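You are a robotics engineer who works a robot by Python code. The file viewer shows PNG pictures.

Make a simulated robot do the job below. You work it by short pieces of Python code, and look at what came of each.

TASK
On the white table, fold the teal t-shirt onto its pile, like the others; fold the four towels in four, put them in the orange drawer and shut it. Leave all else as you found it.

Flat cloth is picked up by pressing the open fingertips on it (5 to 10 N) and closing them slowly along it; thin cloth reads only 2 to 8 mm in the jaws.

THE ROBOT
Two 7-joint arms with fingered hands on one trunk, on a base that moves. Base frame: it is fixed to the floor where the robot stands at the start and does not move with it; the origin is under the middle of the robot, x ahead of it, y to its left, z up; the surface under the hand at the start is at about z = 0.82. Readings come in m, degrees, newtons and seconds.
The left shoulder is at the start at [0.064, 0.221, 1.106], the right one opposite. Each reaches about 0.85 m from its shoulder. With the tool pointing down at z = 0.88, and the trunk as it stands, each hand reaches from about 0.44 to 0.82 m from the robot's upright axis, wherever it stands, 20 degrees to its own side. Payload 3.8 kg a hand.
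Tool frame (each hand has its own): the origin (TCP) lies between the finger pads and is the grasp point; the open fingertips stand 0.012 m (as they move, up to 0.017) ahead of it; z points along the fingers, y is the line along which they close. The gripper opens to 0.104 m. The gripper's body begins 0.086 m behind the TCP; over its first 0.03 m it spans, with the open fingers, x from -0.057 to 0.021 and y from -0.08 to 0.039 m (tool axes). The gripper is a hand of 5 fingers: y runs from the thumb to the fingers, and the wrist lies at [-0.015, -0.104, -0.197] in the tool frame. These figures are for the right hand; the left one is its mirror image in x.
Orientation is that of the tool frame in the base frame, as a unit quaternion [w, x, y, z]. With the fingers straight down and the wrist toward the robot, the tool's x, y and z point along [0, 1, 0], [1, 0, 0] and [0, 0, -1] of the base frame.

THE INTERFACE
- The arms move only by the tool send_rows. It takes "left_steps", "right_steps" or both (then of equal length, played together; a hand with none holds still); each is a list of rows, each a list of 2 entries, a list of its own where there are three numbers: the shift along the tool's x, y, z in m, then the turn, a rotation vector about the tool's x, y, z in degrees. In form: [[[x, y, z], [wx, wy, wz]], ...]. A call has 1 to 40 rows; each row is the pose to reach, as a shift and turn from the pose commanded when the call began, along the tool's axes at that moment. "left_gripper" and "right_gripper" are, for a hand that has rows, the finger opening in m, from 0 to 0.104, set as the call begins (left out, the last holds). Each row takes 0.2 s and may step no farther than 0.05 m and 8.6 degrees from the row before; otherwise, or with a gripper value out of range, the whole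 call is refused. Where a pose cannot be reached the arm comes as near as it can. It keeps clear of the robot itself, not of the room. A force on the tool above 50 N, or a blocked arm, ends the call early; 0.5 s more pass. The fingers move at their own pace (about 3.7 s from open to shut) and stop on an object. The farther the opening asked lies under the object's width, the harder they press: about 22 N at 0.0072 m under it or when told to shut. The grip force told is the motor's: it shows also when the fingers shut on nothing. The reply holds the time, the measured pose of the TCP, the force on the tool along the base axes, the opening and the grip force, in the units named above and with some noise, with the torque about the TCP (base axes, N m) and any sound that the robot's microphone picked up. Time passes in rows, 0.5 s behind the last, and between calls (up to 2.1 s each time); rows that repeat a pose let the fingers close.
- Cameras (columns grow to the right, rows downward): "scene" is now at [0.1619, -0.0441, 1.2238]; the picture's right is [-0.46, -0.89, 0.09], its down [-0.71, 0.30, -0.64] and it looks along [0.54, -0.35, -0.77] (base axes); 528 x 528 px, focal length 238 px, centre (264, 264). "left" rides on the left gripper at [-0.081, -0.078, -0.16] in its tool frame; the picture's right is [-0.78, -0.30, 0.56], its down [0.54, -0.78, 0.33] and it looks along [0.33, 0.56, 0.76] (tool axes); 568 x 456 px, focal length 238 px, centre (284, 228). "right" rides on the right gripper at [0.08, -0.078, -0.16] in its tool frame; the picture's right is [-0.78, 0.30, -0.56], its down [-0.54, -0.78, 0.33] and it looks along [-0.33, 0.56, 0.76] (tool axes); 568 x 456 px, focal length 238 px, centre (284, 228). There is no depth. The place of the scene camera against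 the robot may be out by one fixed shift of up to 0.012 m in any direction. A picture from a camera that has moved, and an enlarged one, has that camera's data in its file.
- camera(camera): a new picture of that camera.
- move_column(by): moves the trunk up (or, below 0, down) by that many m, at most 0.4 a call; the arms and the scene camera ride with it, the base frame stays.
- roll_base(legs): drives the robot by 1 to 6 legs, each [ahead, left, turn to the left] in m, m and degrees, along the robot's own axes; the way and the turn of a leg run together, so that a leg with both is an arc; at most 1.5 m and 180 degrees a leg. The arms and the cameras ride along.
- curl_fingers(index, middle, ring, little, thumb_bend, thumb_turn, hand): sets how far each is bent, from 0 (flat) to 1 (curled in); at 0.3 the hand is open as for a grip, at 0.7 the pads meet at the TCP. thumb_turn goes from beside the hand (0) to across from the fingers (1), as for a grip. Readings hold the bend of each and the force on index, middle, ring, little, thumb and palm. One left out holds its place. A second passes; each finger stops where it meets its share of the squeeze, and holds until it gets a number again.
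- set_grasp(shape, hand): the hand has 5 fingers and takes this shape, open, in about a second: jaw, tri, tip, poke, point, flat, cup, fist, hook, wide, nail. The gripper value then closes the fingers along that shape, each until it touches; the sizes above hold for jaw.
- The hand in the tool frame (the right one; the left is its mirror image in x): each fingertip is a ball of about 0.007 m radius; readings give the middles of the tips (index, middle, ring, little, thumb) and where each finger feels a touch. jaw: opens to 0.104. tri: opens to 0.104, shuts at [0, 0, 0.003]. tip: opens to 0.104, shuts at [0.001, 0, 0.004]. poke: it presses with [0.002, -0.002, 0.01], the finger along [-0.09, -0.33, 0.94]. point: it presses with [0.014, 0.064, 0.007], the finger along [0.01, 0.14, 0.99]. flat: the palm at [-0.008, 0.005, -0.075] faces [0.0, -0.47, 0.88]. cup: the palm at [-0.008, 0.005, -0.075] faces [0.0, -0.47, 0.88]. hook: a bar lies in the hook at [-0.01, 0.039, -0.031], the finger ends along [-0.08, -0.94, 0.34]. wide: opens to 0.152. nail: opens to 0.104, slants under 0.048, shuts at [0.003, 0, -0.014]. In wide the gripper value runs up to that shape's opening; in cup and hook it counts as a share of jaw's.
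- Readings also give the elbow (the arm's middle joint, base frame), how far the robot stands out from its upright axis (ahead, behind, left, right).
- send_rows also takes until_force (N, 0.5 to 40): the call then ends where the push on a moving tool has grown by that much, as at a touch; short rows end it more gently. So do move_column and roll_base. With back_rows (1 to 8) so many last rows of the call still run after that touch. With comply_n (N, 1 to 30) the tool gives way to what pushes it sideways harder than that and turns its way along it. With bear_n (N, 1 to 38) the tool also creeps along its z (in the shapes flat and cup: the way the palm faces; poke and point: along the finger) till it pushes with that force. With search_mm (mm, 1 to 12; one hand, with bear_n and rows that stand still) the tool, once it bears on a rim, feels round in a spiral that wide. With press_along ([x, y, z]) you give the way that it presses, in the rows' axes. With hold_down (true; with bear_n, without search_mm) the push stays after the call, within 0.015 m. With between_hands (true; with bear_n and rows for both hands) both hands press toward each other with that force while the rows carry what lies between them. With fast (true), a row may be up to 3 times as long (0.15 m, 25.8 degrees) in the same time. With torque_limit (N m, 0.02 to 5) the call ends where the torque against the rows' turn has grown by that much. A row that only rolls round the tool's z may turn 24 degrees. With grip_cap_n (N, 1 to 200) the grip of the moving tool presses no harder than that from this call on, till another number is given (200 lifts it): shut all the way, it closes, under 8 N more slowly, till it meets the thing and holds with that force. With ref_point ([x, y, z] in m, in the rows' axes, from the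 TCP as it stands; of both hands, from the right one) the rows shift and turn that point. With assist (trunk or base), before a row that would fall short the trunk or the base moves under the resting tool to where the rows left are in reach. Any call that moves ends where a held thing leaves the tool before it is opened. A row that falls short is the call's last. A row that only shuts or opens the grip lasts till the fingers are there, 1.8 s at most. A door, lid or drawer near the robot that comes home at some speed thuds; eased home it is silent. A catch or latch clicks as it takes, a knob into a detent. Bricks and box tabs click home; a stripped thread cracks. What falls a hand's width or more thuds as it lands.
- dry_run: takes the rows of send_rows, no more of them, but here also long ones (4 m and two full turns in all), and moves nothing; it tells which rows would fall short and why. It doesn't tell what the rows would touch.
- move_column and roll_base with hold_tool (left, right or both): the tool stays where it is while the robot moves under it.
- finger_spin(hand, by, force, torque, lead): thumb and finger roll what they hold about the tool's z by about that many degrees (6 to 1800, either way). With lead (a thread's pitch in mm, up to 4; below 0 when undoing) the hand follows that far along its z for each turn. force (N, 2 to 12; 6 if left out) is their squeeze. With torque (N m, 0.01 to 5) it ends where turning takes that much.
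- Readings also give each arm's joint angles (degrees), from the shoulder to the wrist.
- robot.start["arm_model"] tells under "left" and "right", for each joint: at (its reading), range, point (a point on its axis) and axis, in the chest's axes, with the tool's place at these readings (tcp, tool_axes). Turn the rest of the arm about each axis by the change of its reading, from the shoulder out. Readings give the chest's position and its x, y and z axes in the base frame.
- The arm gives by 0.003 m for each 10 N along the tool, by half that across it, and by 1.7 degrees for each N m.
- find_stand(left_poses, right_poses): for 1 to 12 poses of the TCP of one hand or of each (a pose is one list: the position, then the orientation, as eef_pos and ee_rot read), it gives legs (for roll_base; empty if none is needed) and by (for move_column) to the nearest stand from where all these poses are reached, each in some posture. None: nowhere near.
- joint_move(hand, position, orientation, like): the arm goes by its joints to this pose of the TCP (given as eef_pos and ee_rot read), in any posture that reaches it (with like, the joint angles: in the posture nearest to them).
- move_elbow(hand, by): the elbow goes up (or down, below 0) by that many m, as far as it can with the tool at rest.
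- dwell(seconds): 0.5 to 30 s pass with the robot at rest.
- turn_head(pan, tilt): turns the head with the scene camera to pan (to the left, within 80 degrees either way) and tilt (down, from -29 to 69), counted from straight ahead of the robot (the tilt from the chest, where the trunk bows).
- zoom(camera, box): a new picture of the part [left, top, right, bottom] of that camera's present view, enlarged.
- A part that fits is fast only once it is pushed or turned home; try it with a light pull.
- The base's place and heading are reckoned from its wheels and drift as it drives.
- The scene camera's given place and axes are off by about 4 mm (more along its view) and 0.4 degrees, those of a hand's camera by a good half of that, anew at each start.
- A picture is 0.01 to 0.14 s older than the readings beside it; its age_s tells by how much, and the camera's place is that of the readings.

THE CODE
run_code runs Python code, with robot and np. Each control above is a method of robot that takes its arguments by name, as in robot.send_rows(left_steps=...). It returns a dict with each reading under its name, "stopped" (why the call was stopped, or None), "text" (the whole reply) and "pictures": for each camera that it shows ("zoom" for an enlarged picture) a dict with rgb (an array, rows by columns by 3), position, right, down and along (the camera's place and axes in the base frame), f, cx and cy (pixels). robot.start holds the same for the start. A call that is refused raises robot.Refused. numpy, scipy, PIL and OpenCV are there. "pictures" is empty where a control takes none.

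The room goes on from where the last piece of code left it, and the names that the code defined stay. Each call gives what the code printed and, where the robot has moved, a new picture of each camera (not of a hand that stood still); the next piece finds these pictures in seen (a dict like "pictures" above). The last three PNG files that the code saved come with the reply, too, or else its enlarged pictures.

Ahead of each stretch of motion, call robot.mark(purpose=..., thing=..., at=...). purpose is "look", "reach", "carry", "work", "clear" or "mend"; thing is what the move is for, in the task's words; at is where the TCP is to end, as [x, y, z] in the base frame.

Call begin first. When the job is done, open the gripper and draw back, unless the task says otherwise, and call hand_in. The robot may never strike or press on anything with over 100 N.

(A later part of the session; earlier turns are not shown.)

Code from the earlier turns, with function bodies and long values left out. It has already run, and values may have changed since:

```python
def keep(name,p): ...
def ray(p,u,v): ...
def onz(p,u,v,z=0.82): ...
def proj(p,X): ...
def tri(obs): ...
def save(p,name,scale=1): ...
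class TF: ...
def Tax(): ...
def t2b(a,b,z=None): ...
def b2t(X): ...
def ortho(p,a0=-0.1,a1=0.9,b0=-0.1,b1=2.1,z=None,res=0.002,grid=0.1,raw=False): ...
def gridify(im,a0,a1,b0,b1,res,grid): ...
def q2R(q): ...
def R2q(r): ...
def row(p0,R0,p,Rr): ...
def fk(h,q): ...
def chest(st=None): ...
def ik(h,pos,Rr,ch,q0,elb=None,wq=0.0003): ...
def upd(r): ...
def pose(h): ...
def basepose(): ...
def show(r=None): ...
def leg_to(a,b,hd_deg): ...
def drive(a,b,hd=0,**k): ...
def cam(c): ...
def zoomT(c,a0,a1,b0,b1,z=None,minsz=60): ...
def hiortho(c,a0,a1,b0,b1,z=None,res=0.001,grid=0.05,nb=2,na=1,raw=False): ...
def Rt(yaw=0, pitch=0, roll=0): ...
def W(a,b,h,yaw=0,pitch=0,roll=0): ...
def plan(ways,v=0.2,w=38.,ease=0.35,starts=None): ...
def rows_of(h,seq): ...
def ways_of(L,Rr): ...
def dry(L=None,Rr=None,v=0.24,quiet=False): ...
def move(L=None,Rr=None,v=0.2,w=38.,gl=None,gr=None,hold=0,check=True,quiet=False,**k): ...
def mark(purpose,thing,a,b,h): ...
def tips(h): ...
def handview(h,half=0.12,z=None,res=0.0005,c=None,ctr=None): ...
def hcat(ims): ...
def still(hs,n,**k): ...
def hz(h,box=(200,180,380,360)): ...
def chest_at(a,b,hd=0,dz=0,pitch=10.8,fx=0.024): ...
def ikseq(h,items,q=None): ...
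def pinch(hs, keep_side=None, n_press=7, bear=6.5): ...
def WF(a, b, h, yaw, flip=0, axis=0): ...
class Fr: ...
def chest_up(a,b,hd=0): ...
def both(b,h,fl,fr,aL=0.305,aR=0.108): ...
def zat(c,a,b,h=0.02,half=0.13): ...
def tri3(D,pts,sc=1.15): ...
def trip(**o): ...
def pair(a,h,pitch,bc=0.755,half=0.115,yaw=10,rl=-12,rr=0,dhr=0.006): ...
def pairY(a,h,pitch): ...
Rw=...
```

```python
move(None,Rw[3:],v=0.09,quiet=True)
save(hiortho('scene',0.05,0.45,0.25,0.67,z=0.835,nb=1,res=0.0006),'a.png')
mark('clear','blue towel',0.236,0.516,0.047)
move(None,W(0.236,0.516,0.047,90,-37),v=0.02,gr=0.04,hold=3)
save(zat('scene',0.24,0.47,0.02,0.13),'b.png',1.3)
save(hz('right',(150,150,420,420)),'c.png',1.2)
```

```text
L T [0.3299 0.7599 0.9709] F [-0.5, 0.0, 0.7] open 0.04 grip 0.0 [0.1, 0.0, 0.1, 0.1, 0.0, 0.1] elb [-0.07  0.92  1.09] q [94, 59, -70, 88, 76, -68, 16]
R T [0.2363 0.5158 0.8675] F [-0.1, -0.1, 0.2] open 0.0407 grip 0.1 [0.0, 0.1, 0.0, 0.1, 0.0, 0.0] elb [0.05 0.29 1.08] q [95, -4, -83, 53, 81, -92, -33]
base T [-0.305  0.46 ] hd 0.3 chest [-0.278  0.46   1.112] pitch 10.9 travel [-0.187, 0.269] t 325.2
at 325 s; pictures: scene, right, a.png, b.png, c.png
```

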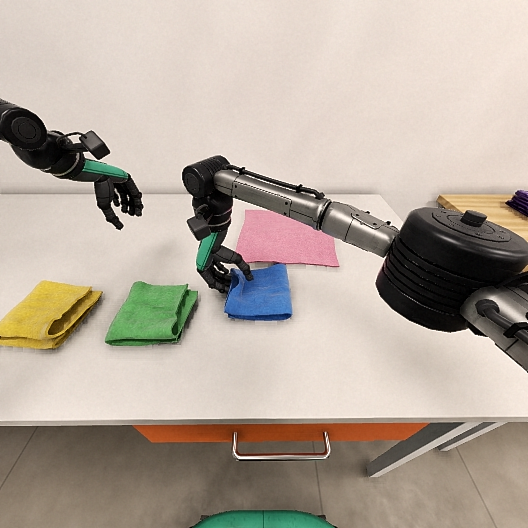

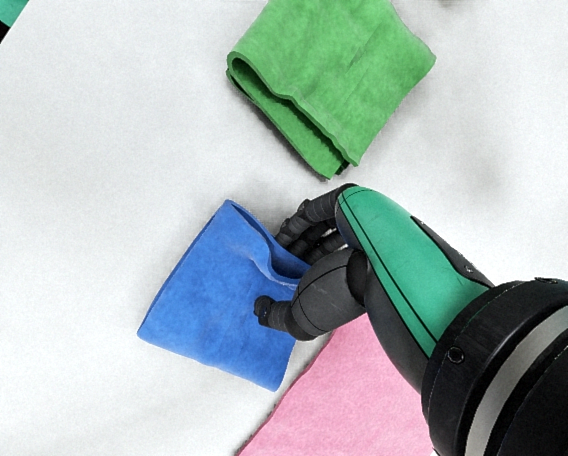

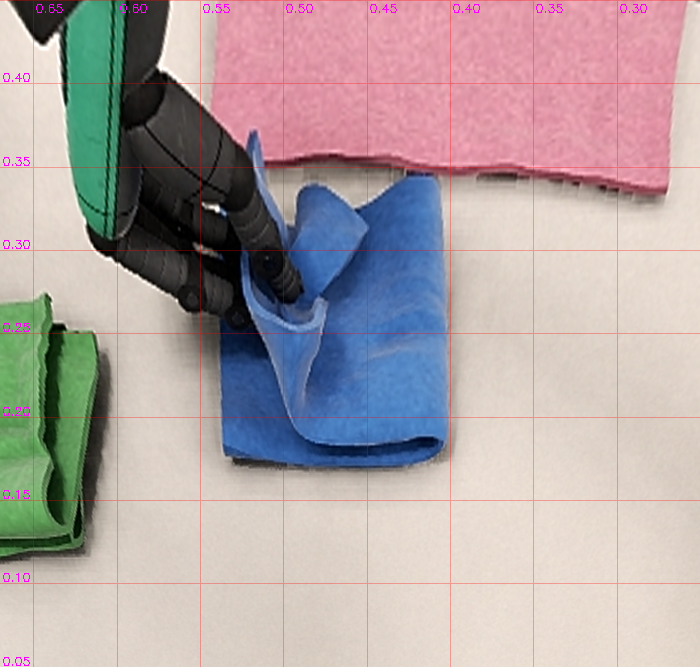

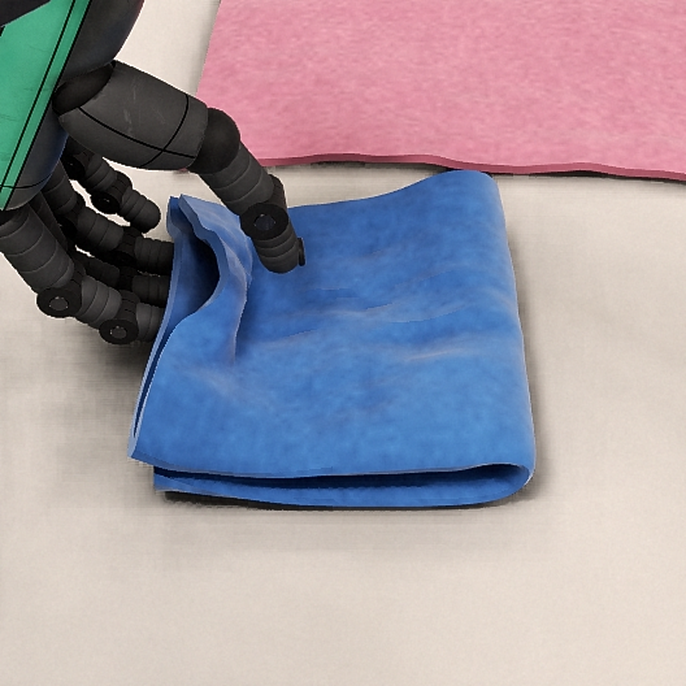

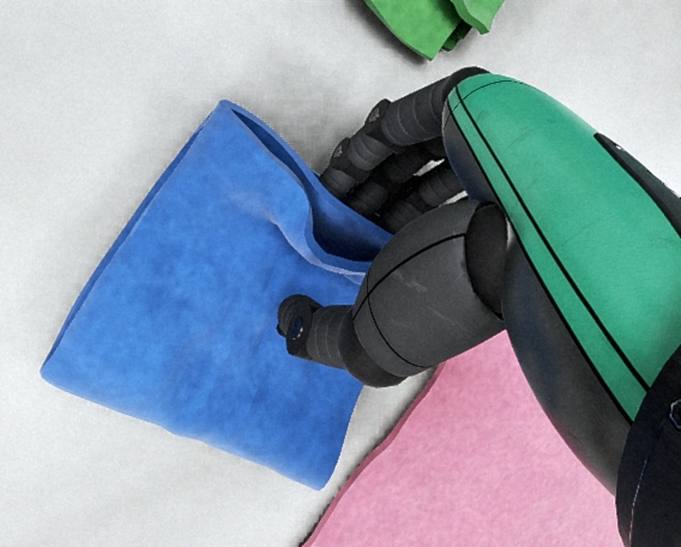

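```python
mark('reach','pink towel',0.355,0.29,0.06)
Rw=[W(0.236,0.536,0.058,88,-26),W(0.245,0.52,0.11,72,-12),W(0.33,0.34,0.11,25,0),W(0.355,0.291,0.06,5,2.5)]
Lw=[W(0.332,0.755,0.15,-13,0),W(0.335,0.75,0.148,-15,0),W(0.365,0.58,0.12,-32,1),W(0.372,0.532,0.06,-38,2.5)]
move(Lw,Rw,gl=0.038,gr=0.038)
save(hcat([handview('left',z=0.827),handview('right',z=0.825)]),'a.png',1.2)
save(hiortho('scene',0.1,0.7,0.0,0.8,z=0.83,nb=2,res=0.0008),'b.png')
```

```text
L T [0.3712 0.5325 0.8799] F [-0.3, 0.3, 0.6] open 0.0385 grip 0.0 [0.0, 0.0, 0.0, 0.0, 0.0, 0.0] elb [0.02 0.8  1.06] q [89, 30, -76, 72, 76, -55, 3]
R T [0.3537 0.2903 0.8805] F [-0.3, 0.0, 0.0] open 0.0389 grip 0.0 [0.0, 0.0, 0.1, 0.0, 0.1, 0.0] elb [-0.01  0.06  1.06] q [87, 44, -76, 90, 53, -64, 45]
base T [-0.305  0.46 ] hd 0.3 chest [-0.278  0.46   1.112] pitch 10.9 travel [-0.187, 0.269] t 328.9
at 329 s; pictures: scene, right, left, a.png, b.png
```

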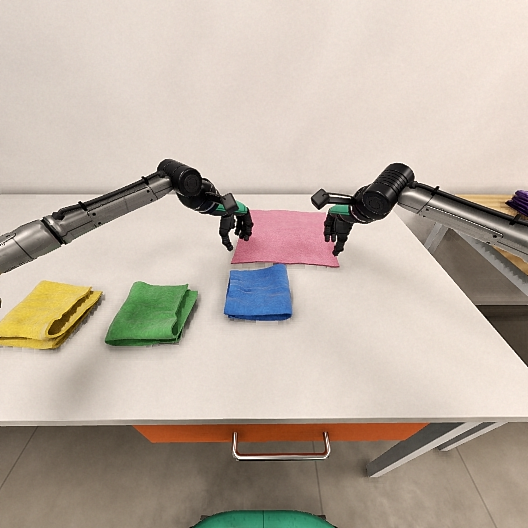

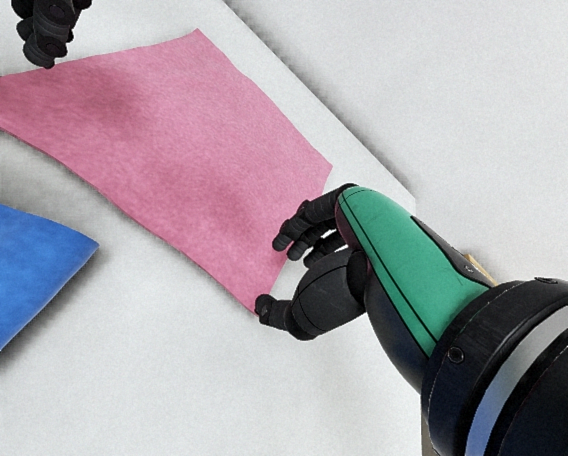

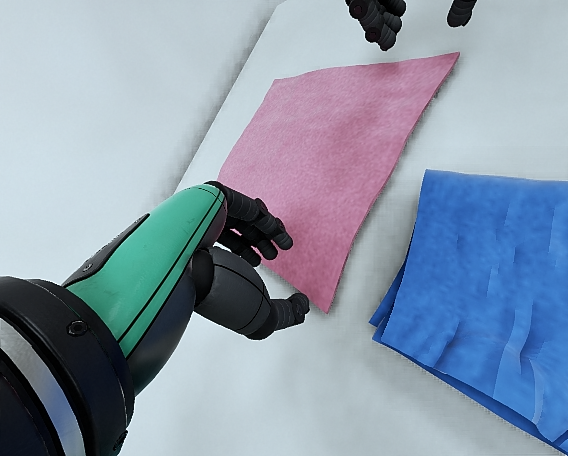

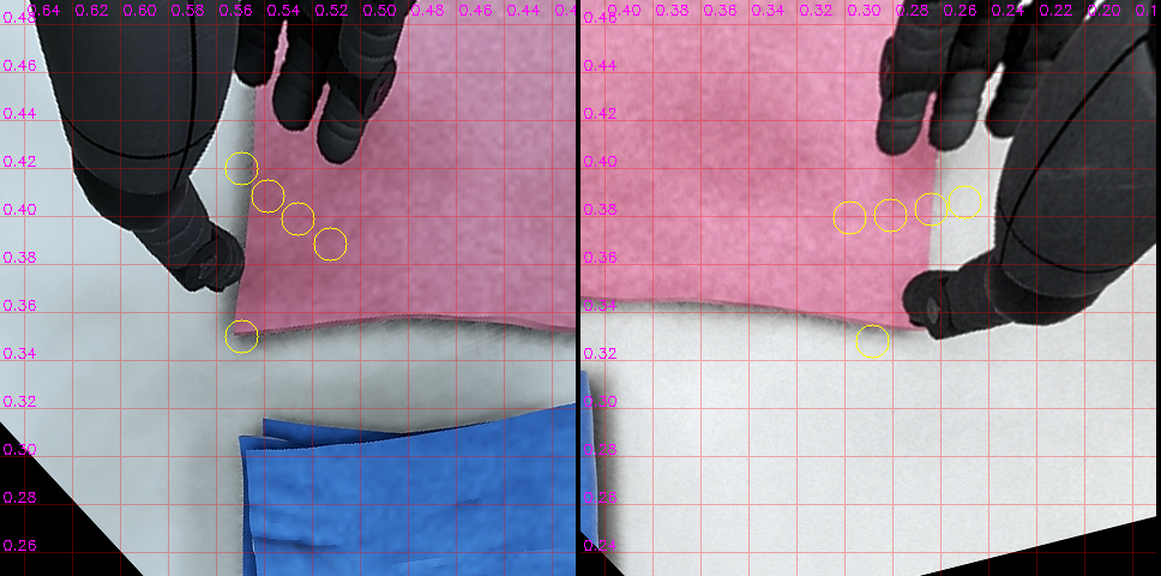

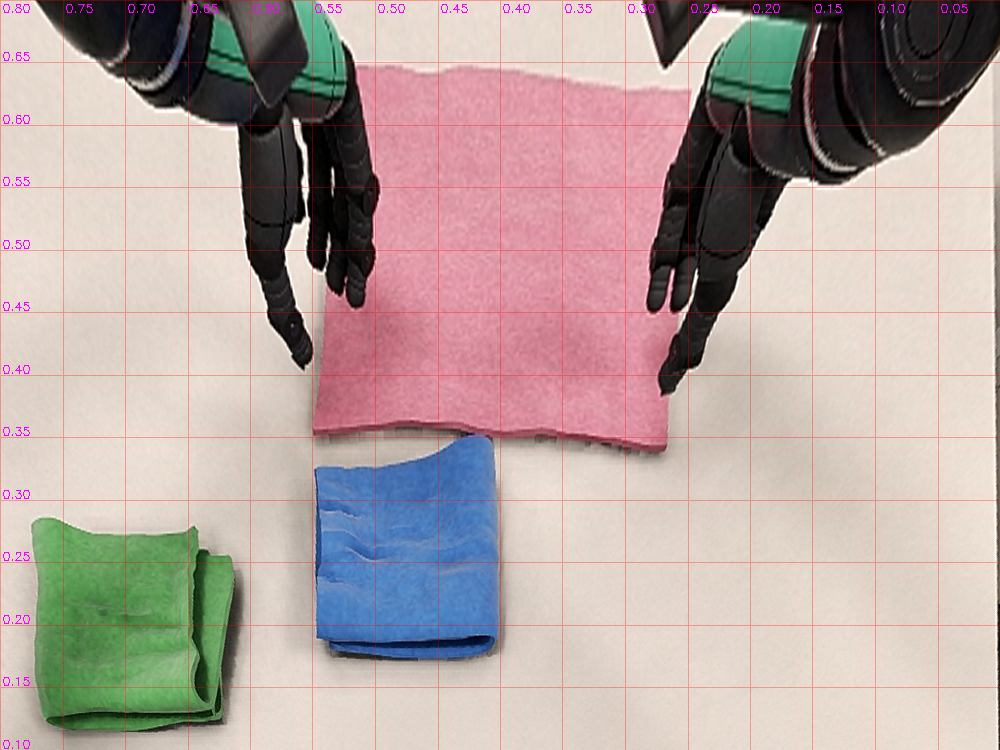

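```python
mark('reach','pink towel',0.353,0.29,0.014)
move(W(0.369,0.524,0.027,-25,2.5),W(0.352,0.29,0.024,5,2.5),v=0.08,w=25,quiet=True)
pinch(['left','right'],{'left':+1,'right':+1},n_press=7)
save(hcat([hz('left'),hz('right')]),'a.png')
```

```text
left pressed at [0.3694 0.5227 0.8336] [-0.1, 0.2, 4.6]
right pressed at [0.3526 0.2901 0.8312] [-0.6, -0.4, 5.0]
L T [0.3863 0.5137 0.8347] F [-0.4, -1.9, 5.3] open 0.0 grip 21.6 [0.0, 0.0, 0.0, 0.0, 0.0, 0.0] elb [0.03 0.78 1.04] q [86, 24, -79, 68, 62, -52, 22]
R T [0.3717 0.2929 0.8332] F [-1.3, 1.1, 7.2] open 0.0 grip 22.0 [0.0, 0.0, 0.0, 0.1, 0.1, 0.1] elb [-0.01  0.07  1.04] q [83, 40, -77, 82, 50, -58, 44]
base T [-0.305  0.46 ] hd 0.3 chest [-0.28   0.46   1.112] pitch 10.8 travel [-0.187, 0.269] t 334.2
at 335 s; pictures: scene, right, left, a.png
```

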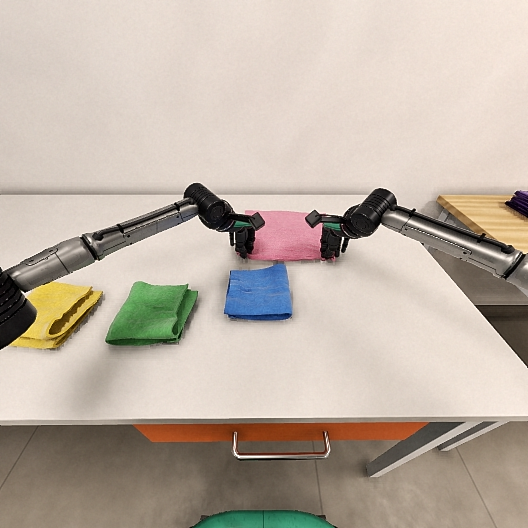

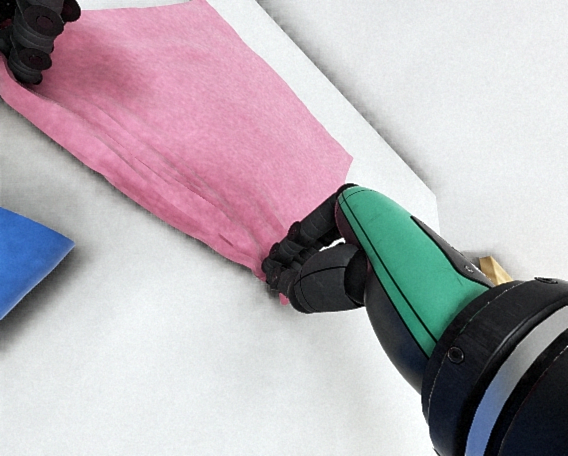

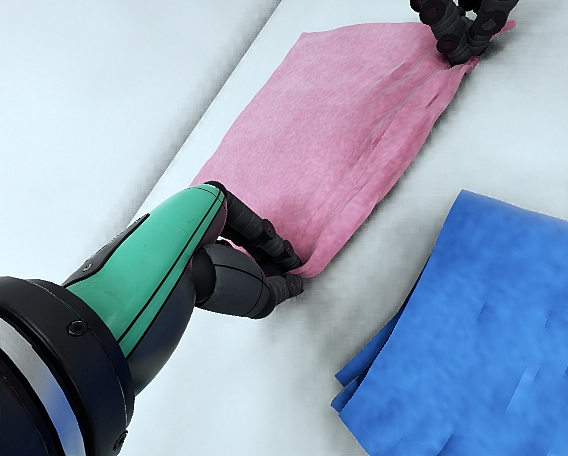

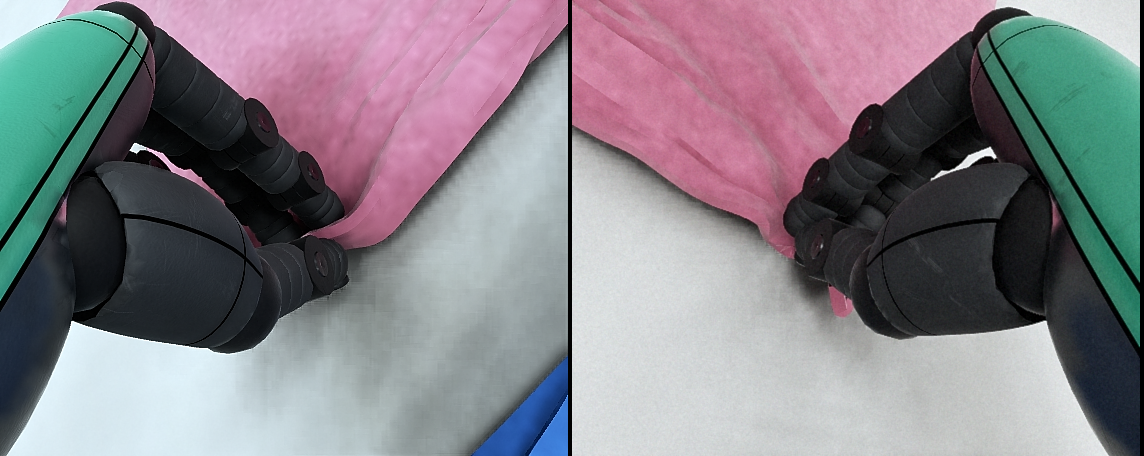

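```python
mark('carry','pink towel',0.40,0.292,0.30)
move(W(0.395,0.514,0.065,-22,3),W(0.382,0.292,0.065,5,3),v=0.08)
save(hcat([hz('left'),hz('right')]),'a.png')
save(zat('scene',0.38,0.3,0.05,0.1),'b.png')
```

```text
L T [0.3955 0.5153 0.8809] F [-0.7, -0.3, 0.0] open 0.0 grip 22.1 [0.0, 0.0, 0.0, 0.0, 0.0, 0.0] elb [0.03 0.77 1.06] q [90, 23, -77, 68, 62, -57, 25]
R T [0.3825 0.2911 0.8804] F [-0.2, -0.3, 0.1] open 0.0 grip 2.9 [0.1, 0.1, 0.1, 0.0, 0.0, 0.0] elb [0.   0.08 1.05] q [87, 39, -74, 81, 53, -63, 41]
base T [-0.305  0.46 ] hd 0.3 chest [-0.278  0.46   1.112] pitch 10.9 travel [-0.187, 0.269] t 336.2
at 336 s; pictures: scene, right, left, a.png, b.png
```

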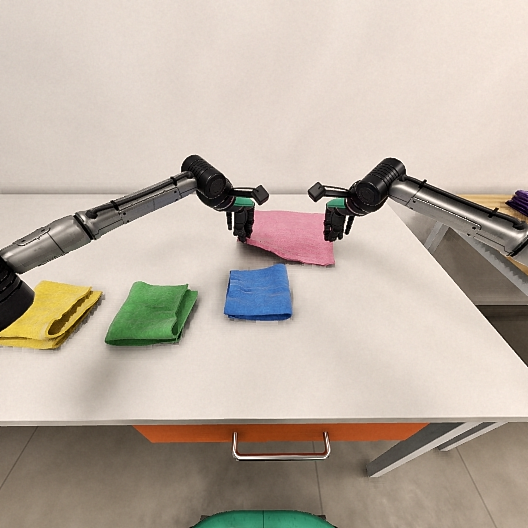

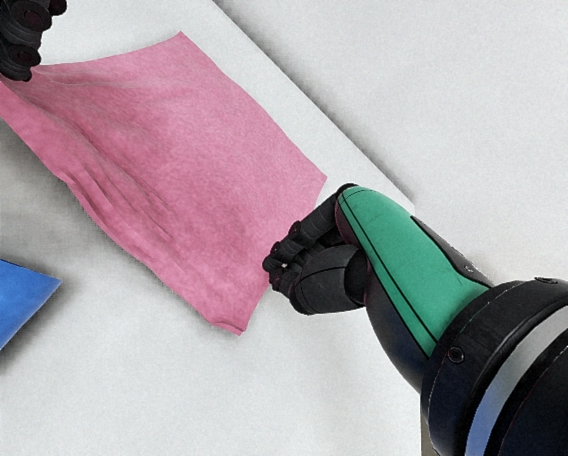

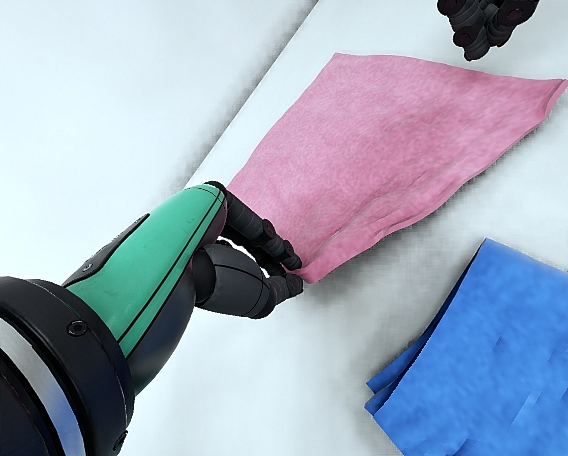

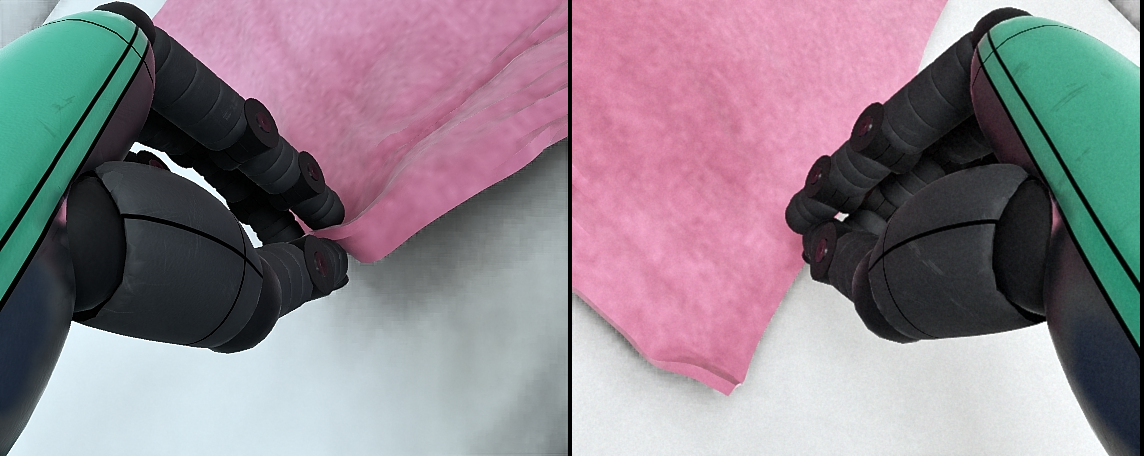

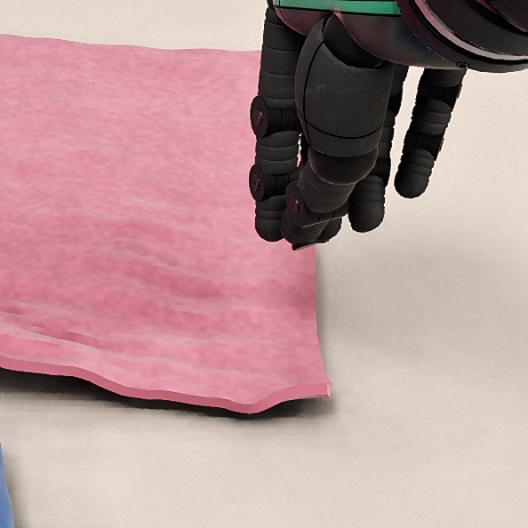

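```python
mark('mend','pink towel',0.378,0.295,0.05)
move(None,W(0.378,0.295,0.05,8,1.5),v=0.03,gr=0.046,hold=4)
save(handview('right',z=0.826),'a.png',1.3)
```

```text
L T [0.396  0.515  0.8811] F [-0.5, -0.3, 0.2] open 0.0 grip 22.4 [0.0, 0.0, 0.0, 0.0, 0.0, 0.1] elb [0.03 0.77 1.06] q [90, 23, -77, 68, 62, -57, 25]
R T [0.3783 0.2948 0.8697] F [-0.4, -0.3, 0.0] open 0.0451 grip 0.0 [0.1, 0.1, 0.1, 0.1, 0.1, 0.0] elb [0.   0.08 1.05] q [86, 39, -74, 80, 56, -62, 36]
base T [-0.305  0.46 ] hd 0.3 chest [-0.278  0.459  1.112] pitch 10.9 travel [-0.187, 0.269] t 337.9
at 338 s; pictures: scene, right, a.png
```

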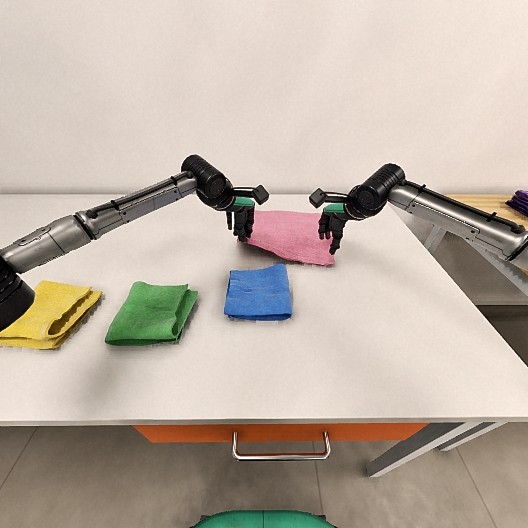

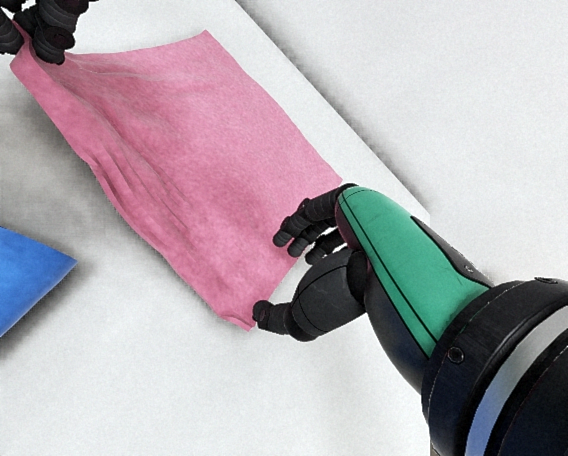

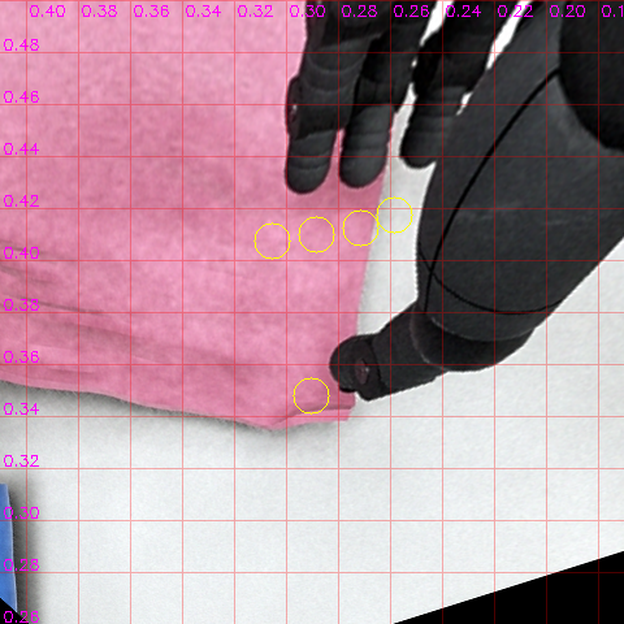

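```python
mark('mend','pink towel',0.377,0.298,0.013)
move(None,W(0.377,0.298,0.023,6,1.5),v=0.08,quiet=True)
pinch(['right'],{'right':+1},n_press=7)
save(hz('right'),'a.png')
```

```text
right pressed at [0.3772 0.2979 0.832 ] [-0.8, -0.4, 4.8]
L T [0.395  0.5153 0.8815] F [-0.4, -0.1, 0.7] open 0.0 grip 21.9 [0.0, 0.0, 0.1, 0.0, 0.0, 0.0] elb [0.03 0.77 1.06] q [90, 23, -77, 68, 62, -57, 25]
R T [0.4006 0.3019 0.8337] F [-1.0, 1.0, 5.9] open 0.0 grip 21.9 [0.0, 0.0, 0.0, 0.0, 0.0, 0.0] elb [0.01 0.1  1.03] q [83, 33, -75, 71, 52, -58, 37]
base T [-0.305  0.46 ] hd 0.3 chest [-0.279  0.46   1.112] pitch 10.9 travel [-0.187, 0.269] t 343.8
at 344 s; pictures: scene, right, a.png
```

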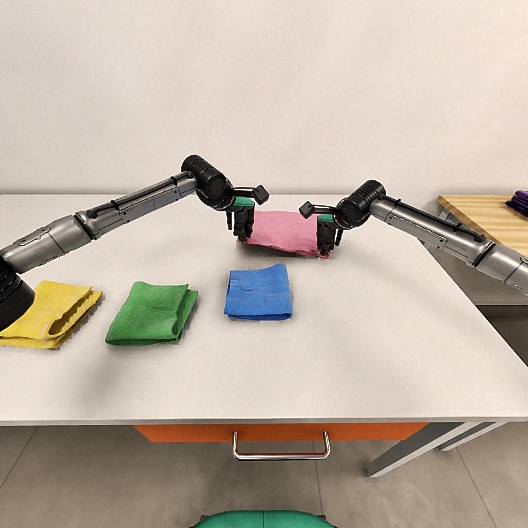

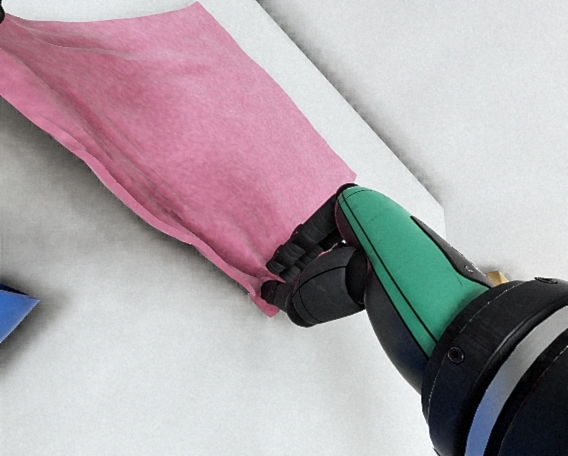

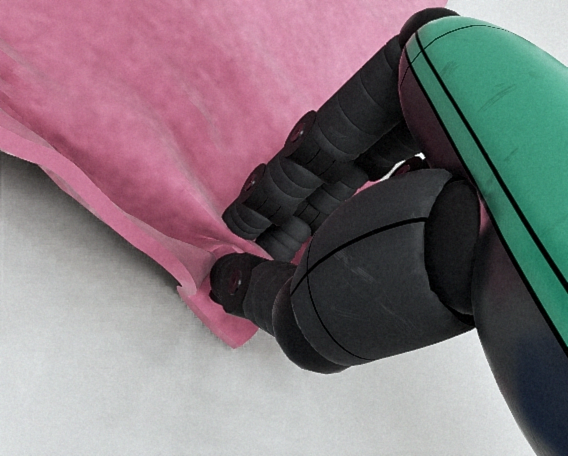

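```python
mark('carry','pink towel',0.37,0.085,0.275)
move([W(0.40,0.517,0.09,-18,4),W(0.42,0.519,0.2,-12,10),W(0.40,0.519,0.30,-8,14)],[W(0.403,0.301,0.065,6,4),W(0.42,0.30,0.173,6,10),W(0.40,0.30,0.273,6,14)],v=0.14)
save(robot.zoom(camera='scene',box=[190,110,380,300])['pictures']['zoom'],'a.png',1.3)
```

```text
L T [0.4008 0.5186 1.119 ] F [-0.3, 0.2, 0.6] open 0.0 grip 22.3 [0.0, 0.0, 0.1, 0.0, 0.0, 0.0] elb [0.04 0.76 1.16] q [110, 22, -71, 70, 58, -73, 39]
R T [0.4006 0.2975 1.0885] F [0.0, -0.1, -0.2] open 0.0 grip 22.6 [0.1, 0.1, 0.0, 0.1, 0.0, 0.0] elb [0.01 0.09 1.12] q [102, 37, -66, 79, 57, -72, 35]
base T [-0.305  0.46 ] hd 0.3 chest [-0.278  0.46   1.111] pitch 11.0 travel [-0.187, 0.269] t 346.8
at 347 s; pictures: scene, right, left, a.png
```

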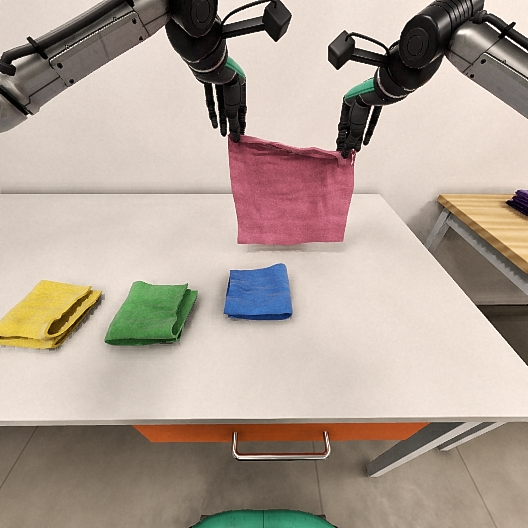

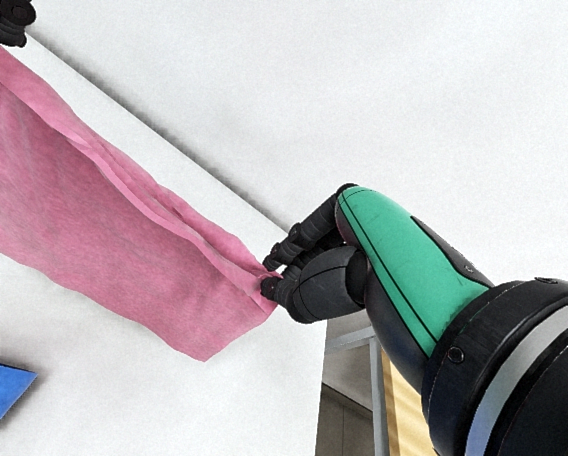

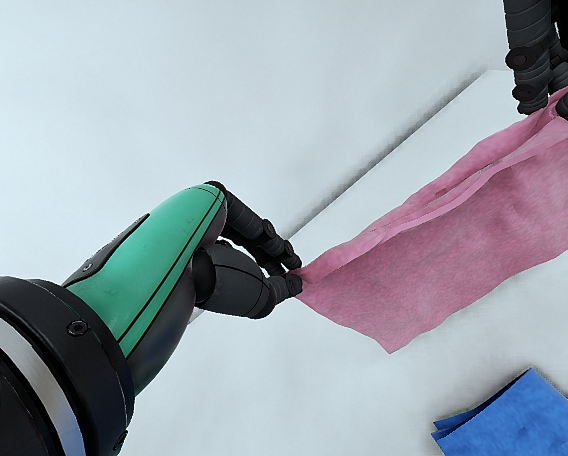

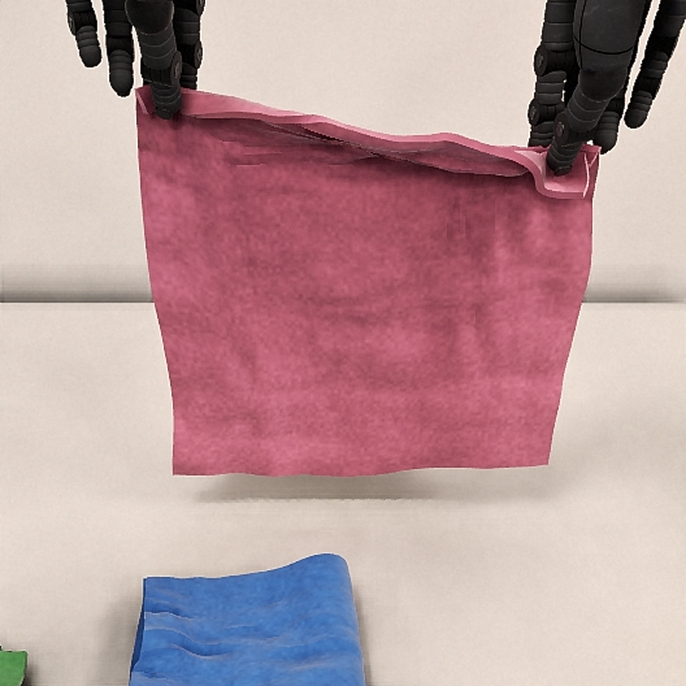

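```python
drive(-0.33,0.24,0)
mark('work','pink towel',0.088,0.08,0.108)
def pairP(a,h,pitch): return W(a,0.30,h,-8,pitch,0),W(a,0.079,h-0.03,6,pitch,0)
seq=[pairP(0.32,0.275,12),pairP(0.29,0.25,11),pairP(0.235,0.222,10),pairP(0.16,0.178,6),pairP(0.088,0.135,-5)]
move([s[0] for s in seq],[s[1] for s in seq],v=0.11)
save(hiortho('scene',-0.05,0.5,-0.05,0.5,z=0.827,nb=1),'a.png',1.4)
save(hcat([hiortho(c,-0.05,0.45,-0.05,0.45,z=0.825,nb=1) for c in('left','right')]),'b.png',1.3)
```

```text
L T [0.3756 0.2915 1.1189] F [-1.1, 0.0, 0.6] open 0.0 grip 22.0 [0.0, 0.1, 0.0, 0.1, 0.1, 0.0] elb [0.01 0.54 1.16] q [110, 22, -71, 70, 58, -74, 40]
R T [0.3739 0.0706 1.0882] F [-0.3, 0.3, -0.1] open 0.0 grip 21.8 [0.0, 0.1, 0.1, 0.0, 0.0, 0.0] elb [-0.02 -0.14  1.12] q [102, 37, -66, 79, 57, -72, 35]
base T [-0.327  0.239] hd -0.1 chest [-0.303  0.238  1.112] pitch 11.0 travel [-0.186, 0.27] t 351.8
L T [0.0884 0.301  0.9549] F [-0.7, 0.1, 0.4] open 0.0 grip 22.1 [0.0, 0.0, 0.0, 0.0, 0.0, 0.0] elb [-0.04  0.65  1.09] q [96, 46, -74, 133, 65, -94, 75]
R T [0.0878 0.0796 0.9253] F [0.3, 0.3, -0.2] open 0.0 grip 22.5 [0.0, 0.0, 0.0, 0.0, 0.0, 0.0] elb [-0.13 -0.24  1.08] q [85, 67, -68, 139, 63, -86, 64]
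base T [-0.327  0.239] hd 0.0 chest [-0.303  0.239  1.11 ] pitch 11.1 travel [-0.186, 0.27] t 356.1
at 356 s; pictures: scene, right, left, a.png, b.png
```

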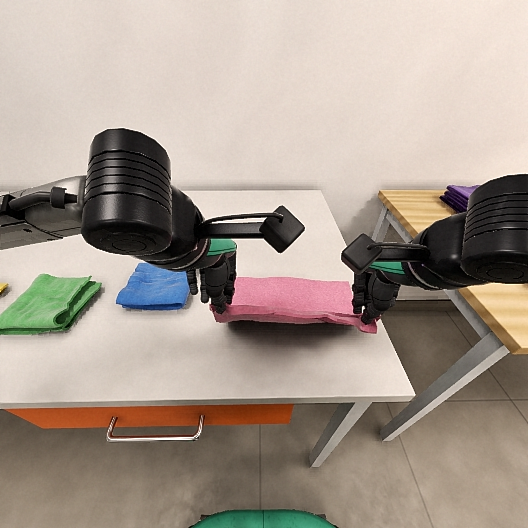

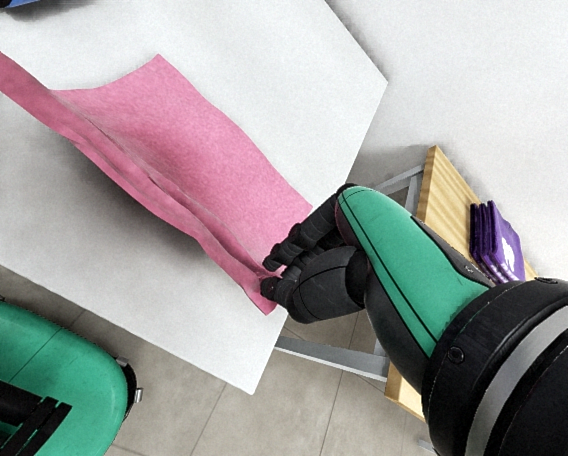

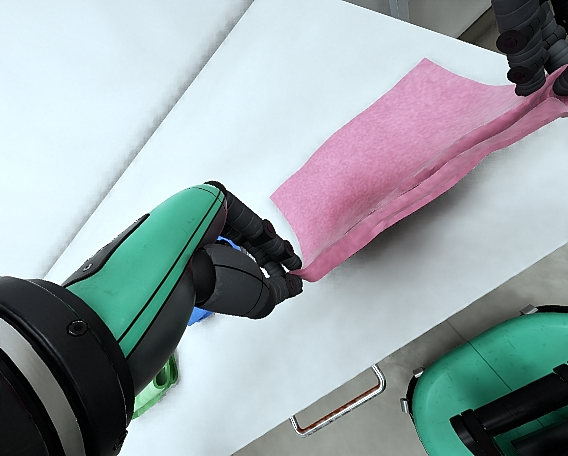

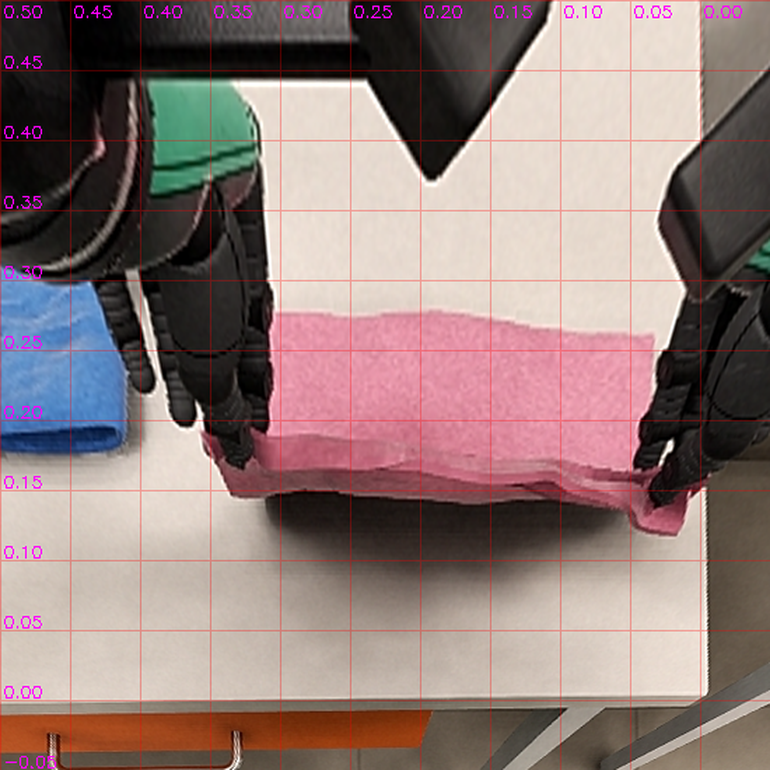

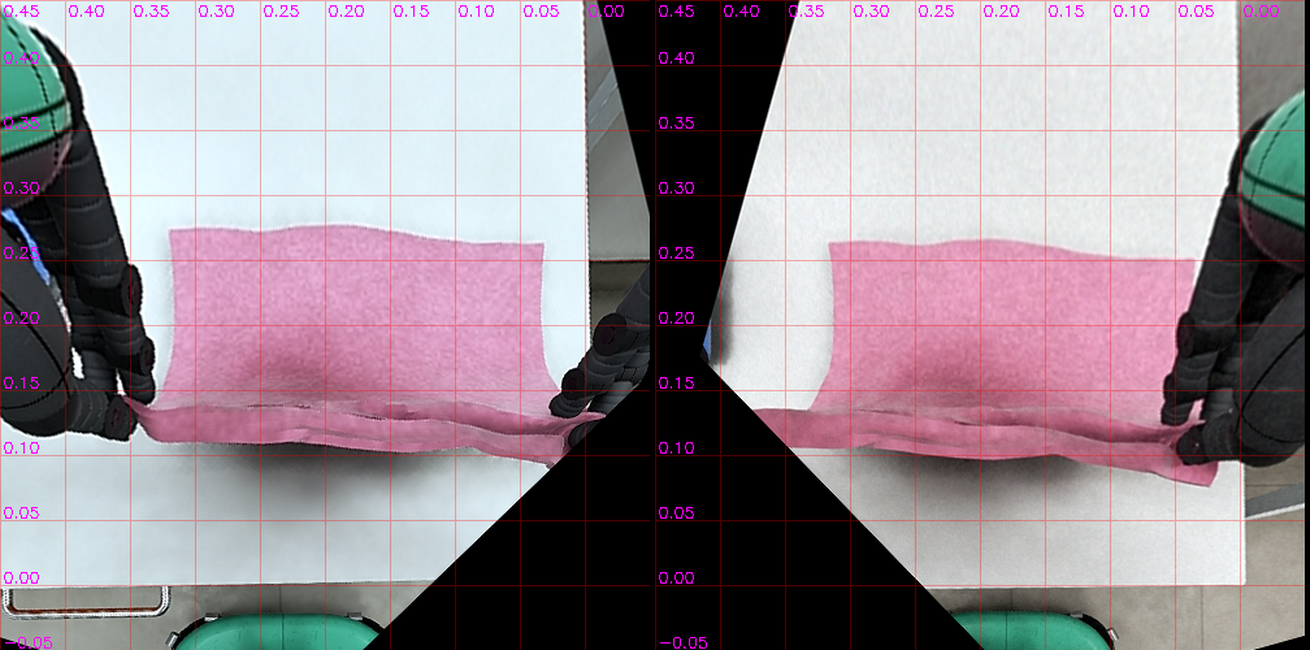

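```python
mark('work','pink towel',0.188,0.067,0.04)
Lw=[W(0.135,0.296,0.12,-8,-16),W(0.195,0.29,0.088,-8,-30),W(0.236,0.287,0.04,-8,-40)]
Rw=[W(0.113,0.075,0.093,6,-16),W(0.157,0.07,0.072,6,-30),W(0.188,0.068,0.04,6,-42)]
move(Lw,Rw,v=0.09)
save(hiortho('scene',0.0,0.4,-0.02,0.4,z=0.832,nb=1,res=0.0006),'a.png')
save(hcat([hiortho(c,0.0,0.4,-0.02,0.4,z=0.828,nb=1,res=0.0007) for c in('left','right')]),'b.png')
```

```text
L T [0.2361 0.2868 0.8595] F [-0.6, -0.3, 0.1] open 0.0 grip 22.2 [0.0, 0.1, 0.0, 0.0, 0.0, 0.0] elb [0.02 0.5  1.07] q [92, 14, -79, 58, 80, -95, 35]
R T [0.1888 0.0688 0.8595] F [-0.1, 0.4, -0.2] open 0.0 grip 21.9 [0.0, 0.1, 0.0, 0.0, 0.1, 0.0] elb [-0.02 -0.14  1.05] q [87, 37, -74, 81, 81, -99, 36]
base T [-0.327  0.239] hd 0.0 chest [-0.304  0.239  1.112] pitch 10.9 travel [-0.186, 0.27] t 359.3
at 359 s; pictures: scene, right, left, a.png, b.png
```

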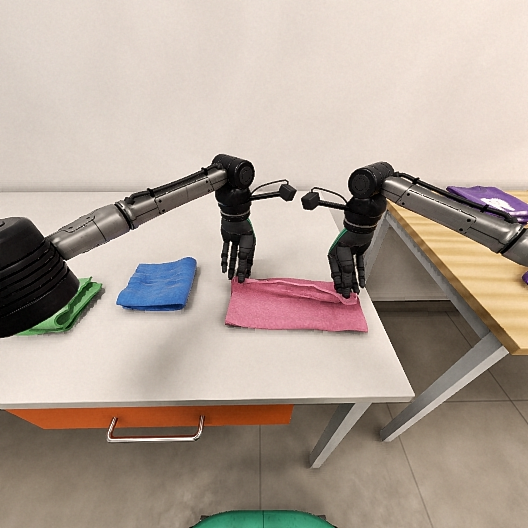

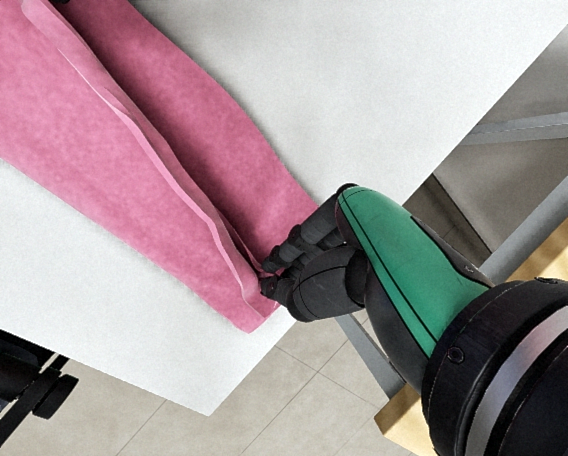

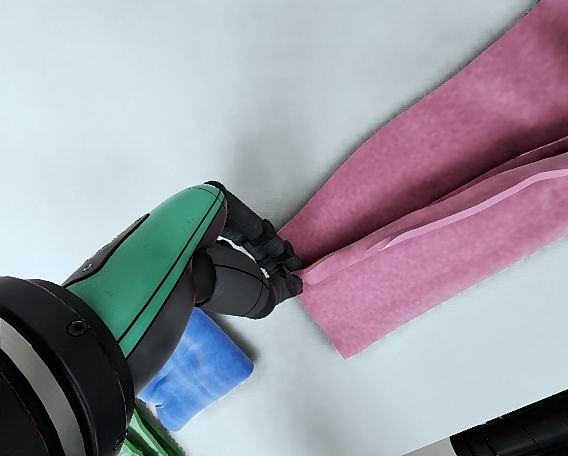

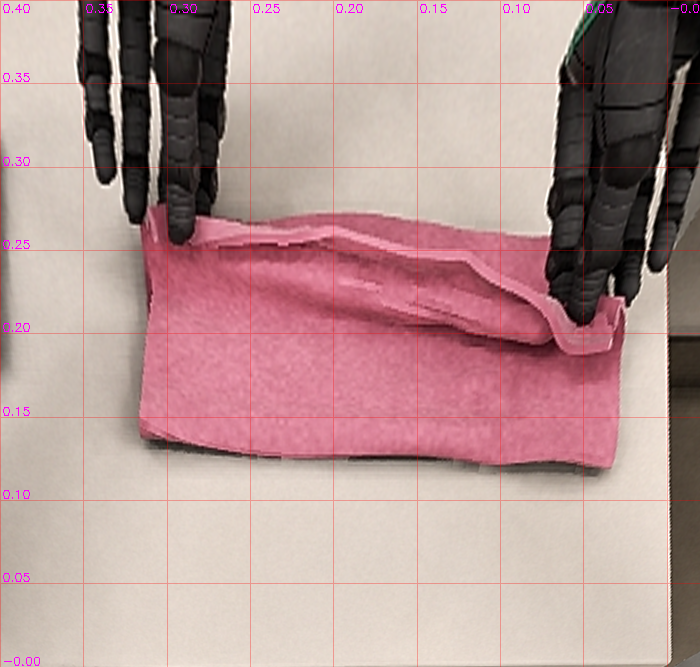

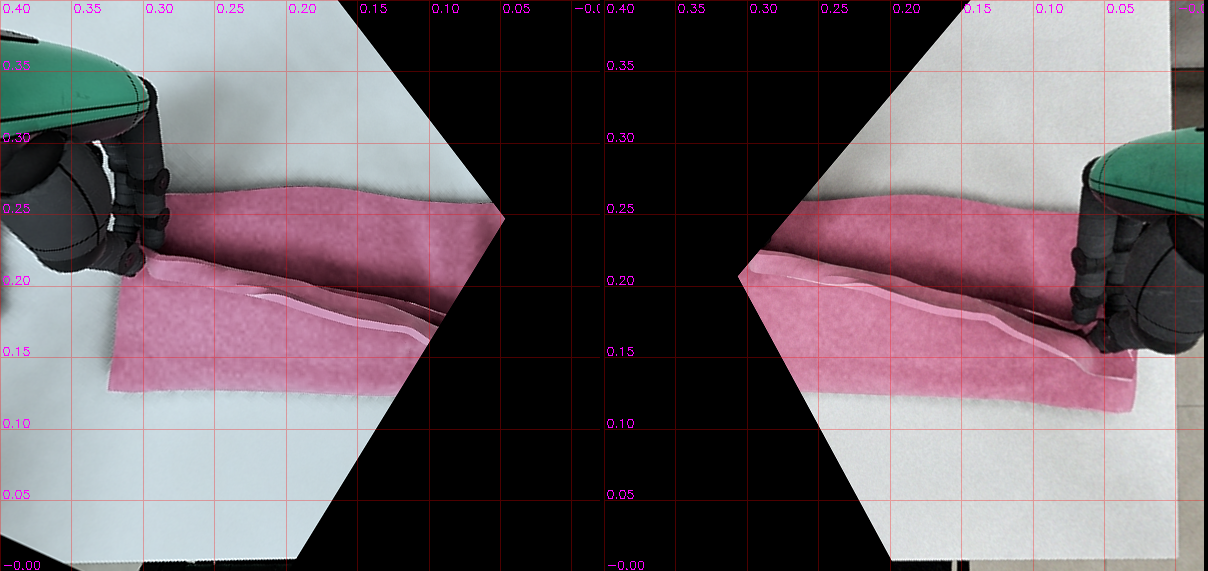

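```python
mark('clear','pink towel',0.27,0.065,0.09)
move(W(0.245,0.287,0.043,-8,-39),W(0.2,0.068,0.043,6,-41),v=0.02,gl=0.04,gr=0.04,hold=3,quiet=True)
move([W(0.275,0.288,0.045,-8,-24),W(0.305,0.29,0.055,-8,-8),W(0.31,0.33,0.12,-12,0)],[W(0.24,0.067,0.043,6,-24),W(0.282,0.066,0.05,6,-8),W(0.275,0.055,0.09,35,0)],v=0.13)
save(hiortho('scene',0.0,0.4,-0.02,0.4,z=0.83,nb=1,res=0.0006),'a.png')
save(zat('scene',0.19,0.18,0.01,0.17),'b.png',1.3)
```

```text
L T [0.3096 0.3299 0.94  ] F [-0.4, 0.1, 0.4] open 0.0403 grip 0.1 [0.0, 0.0, 0.0, 0.0, 0.0, 0.1] elb [-0.01  0.61  1.09] q [96, 36, -78, 89, 61, -71, 43]
R T [0.2748 0.0556 0.91  ] F [-0.3, 0.0, -0.4] open 0.0403 grip 0.1 [0.0, 0.0, 0.0, 0.1, 0.0, 0.0] elb [-0.07 -0.2   1.06] q [86, 53, -70, 95, 78, -62, 5]
base T [-0.327  0.239] hd 0.0 chest [-0.303  0.239  1.111] pitch 11.0 travel [-0.186, 0.27] t 363.8
at 364 s; pictures: scene, right, left, a.png, b.png
```

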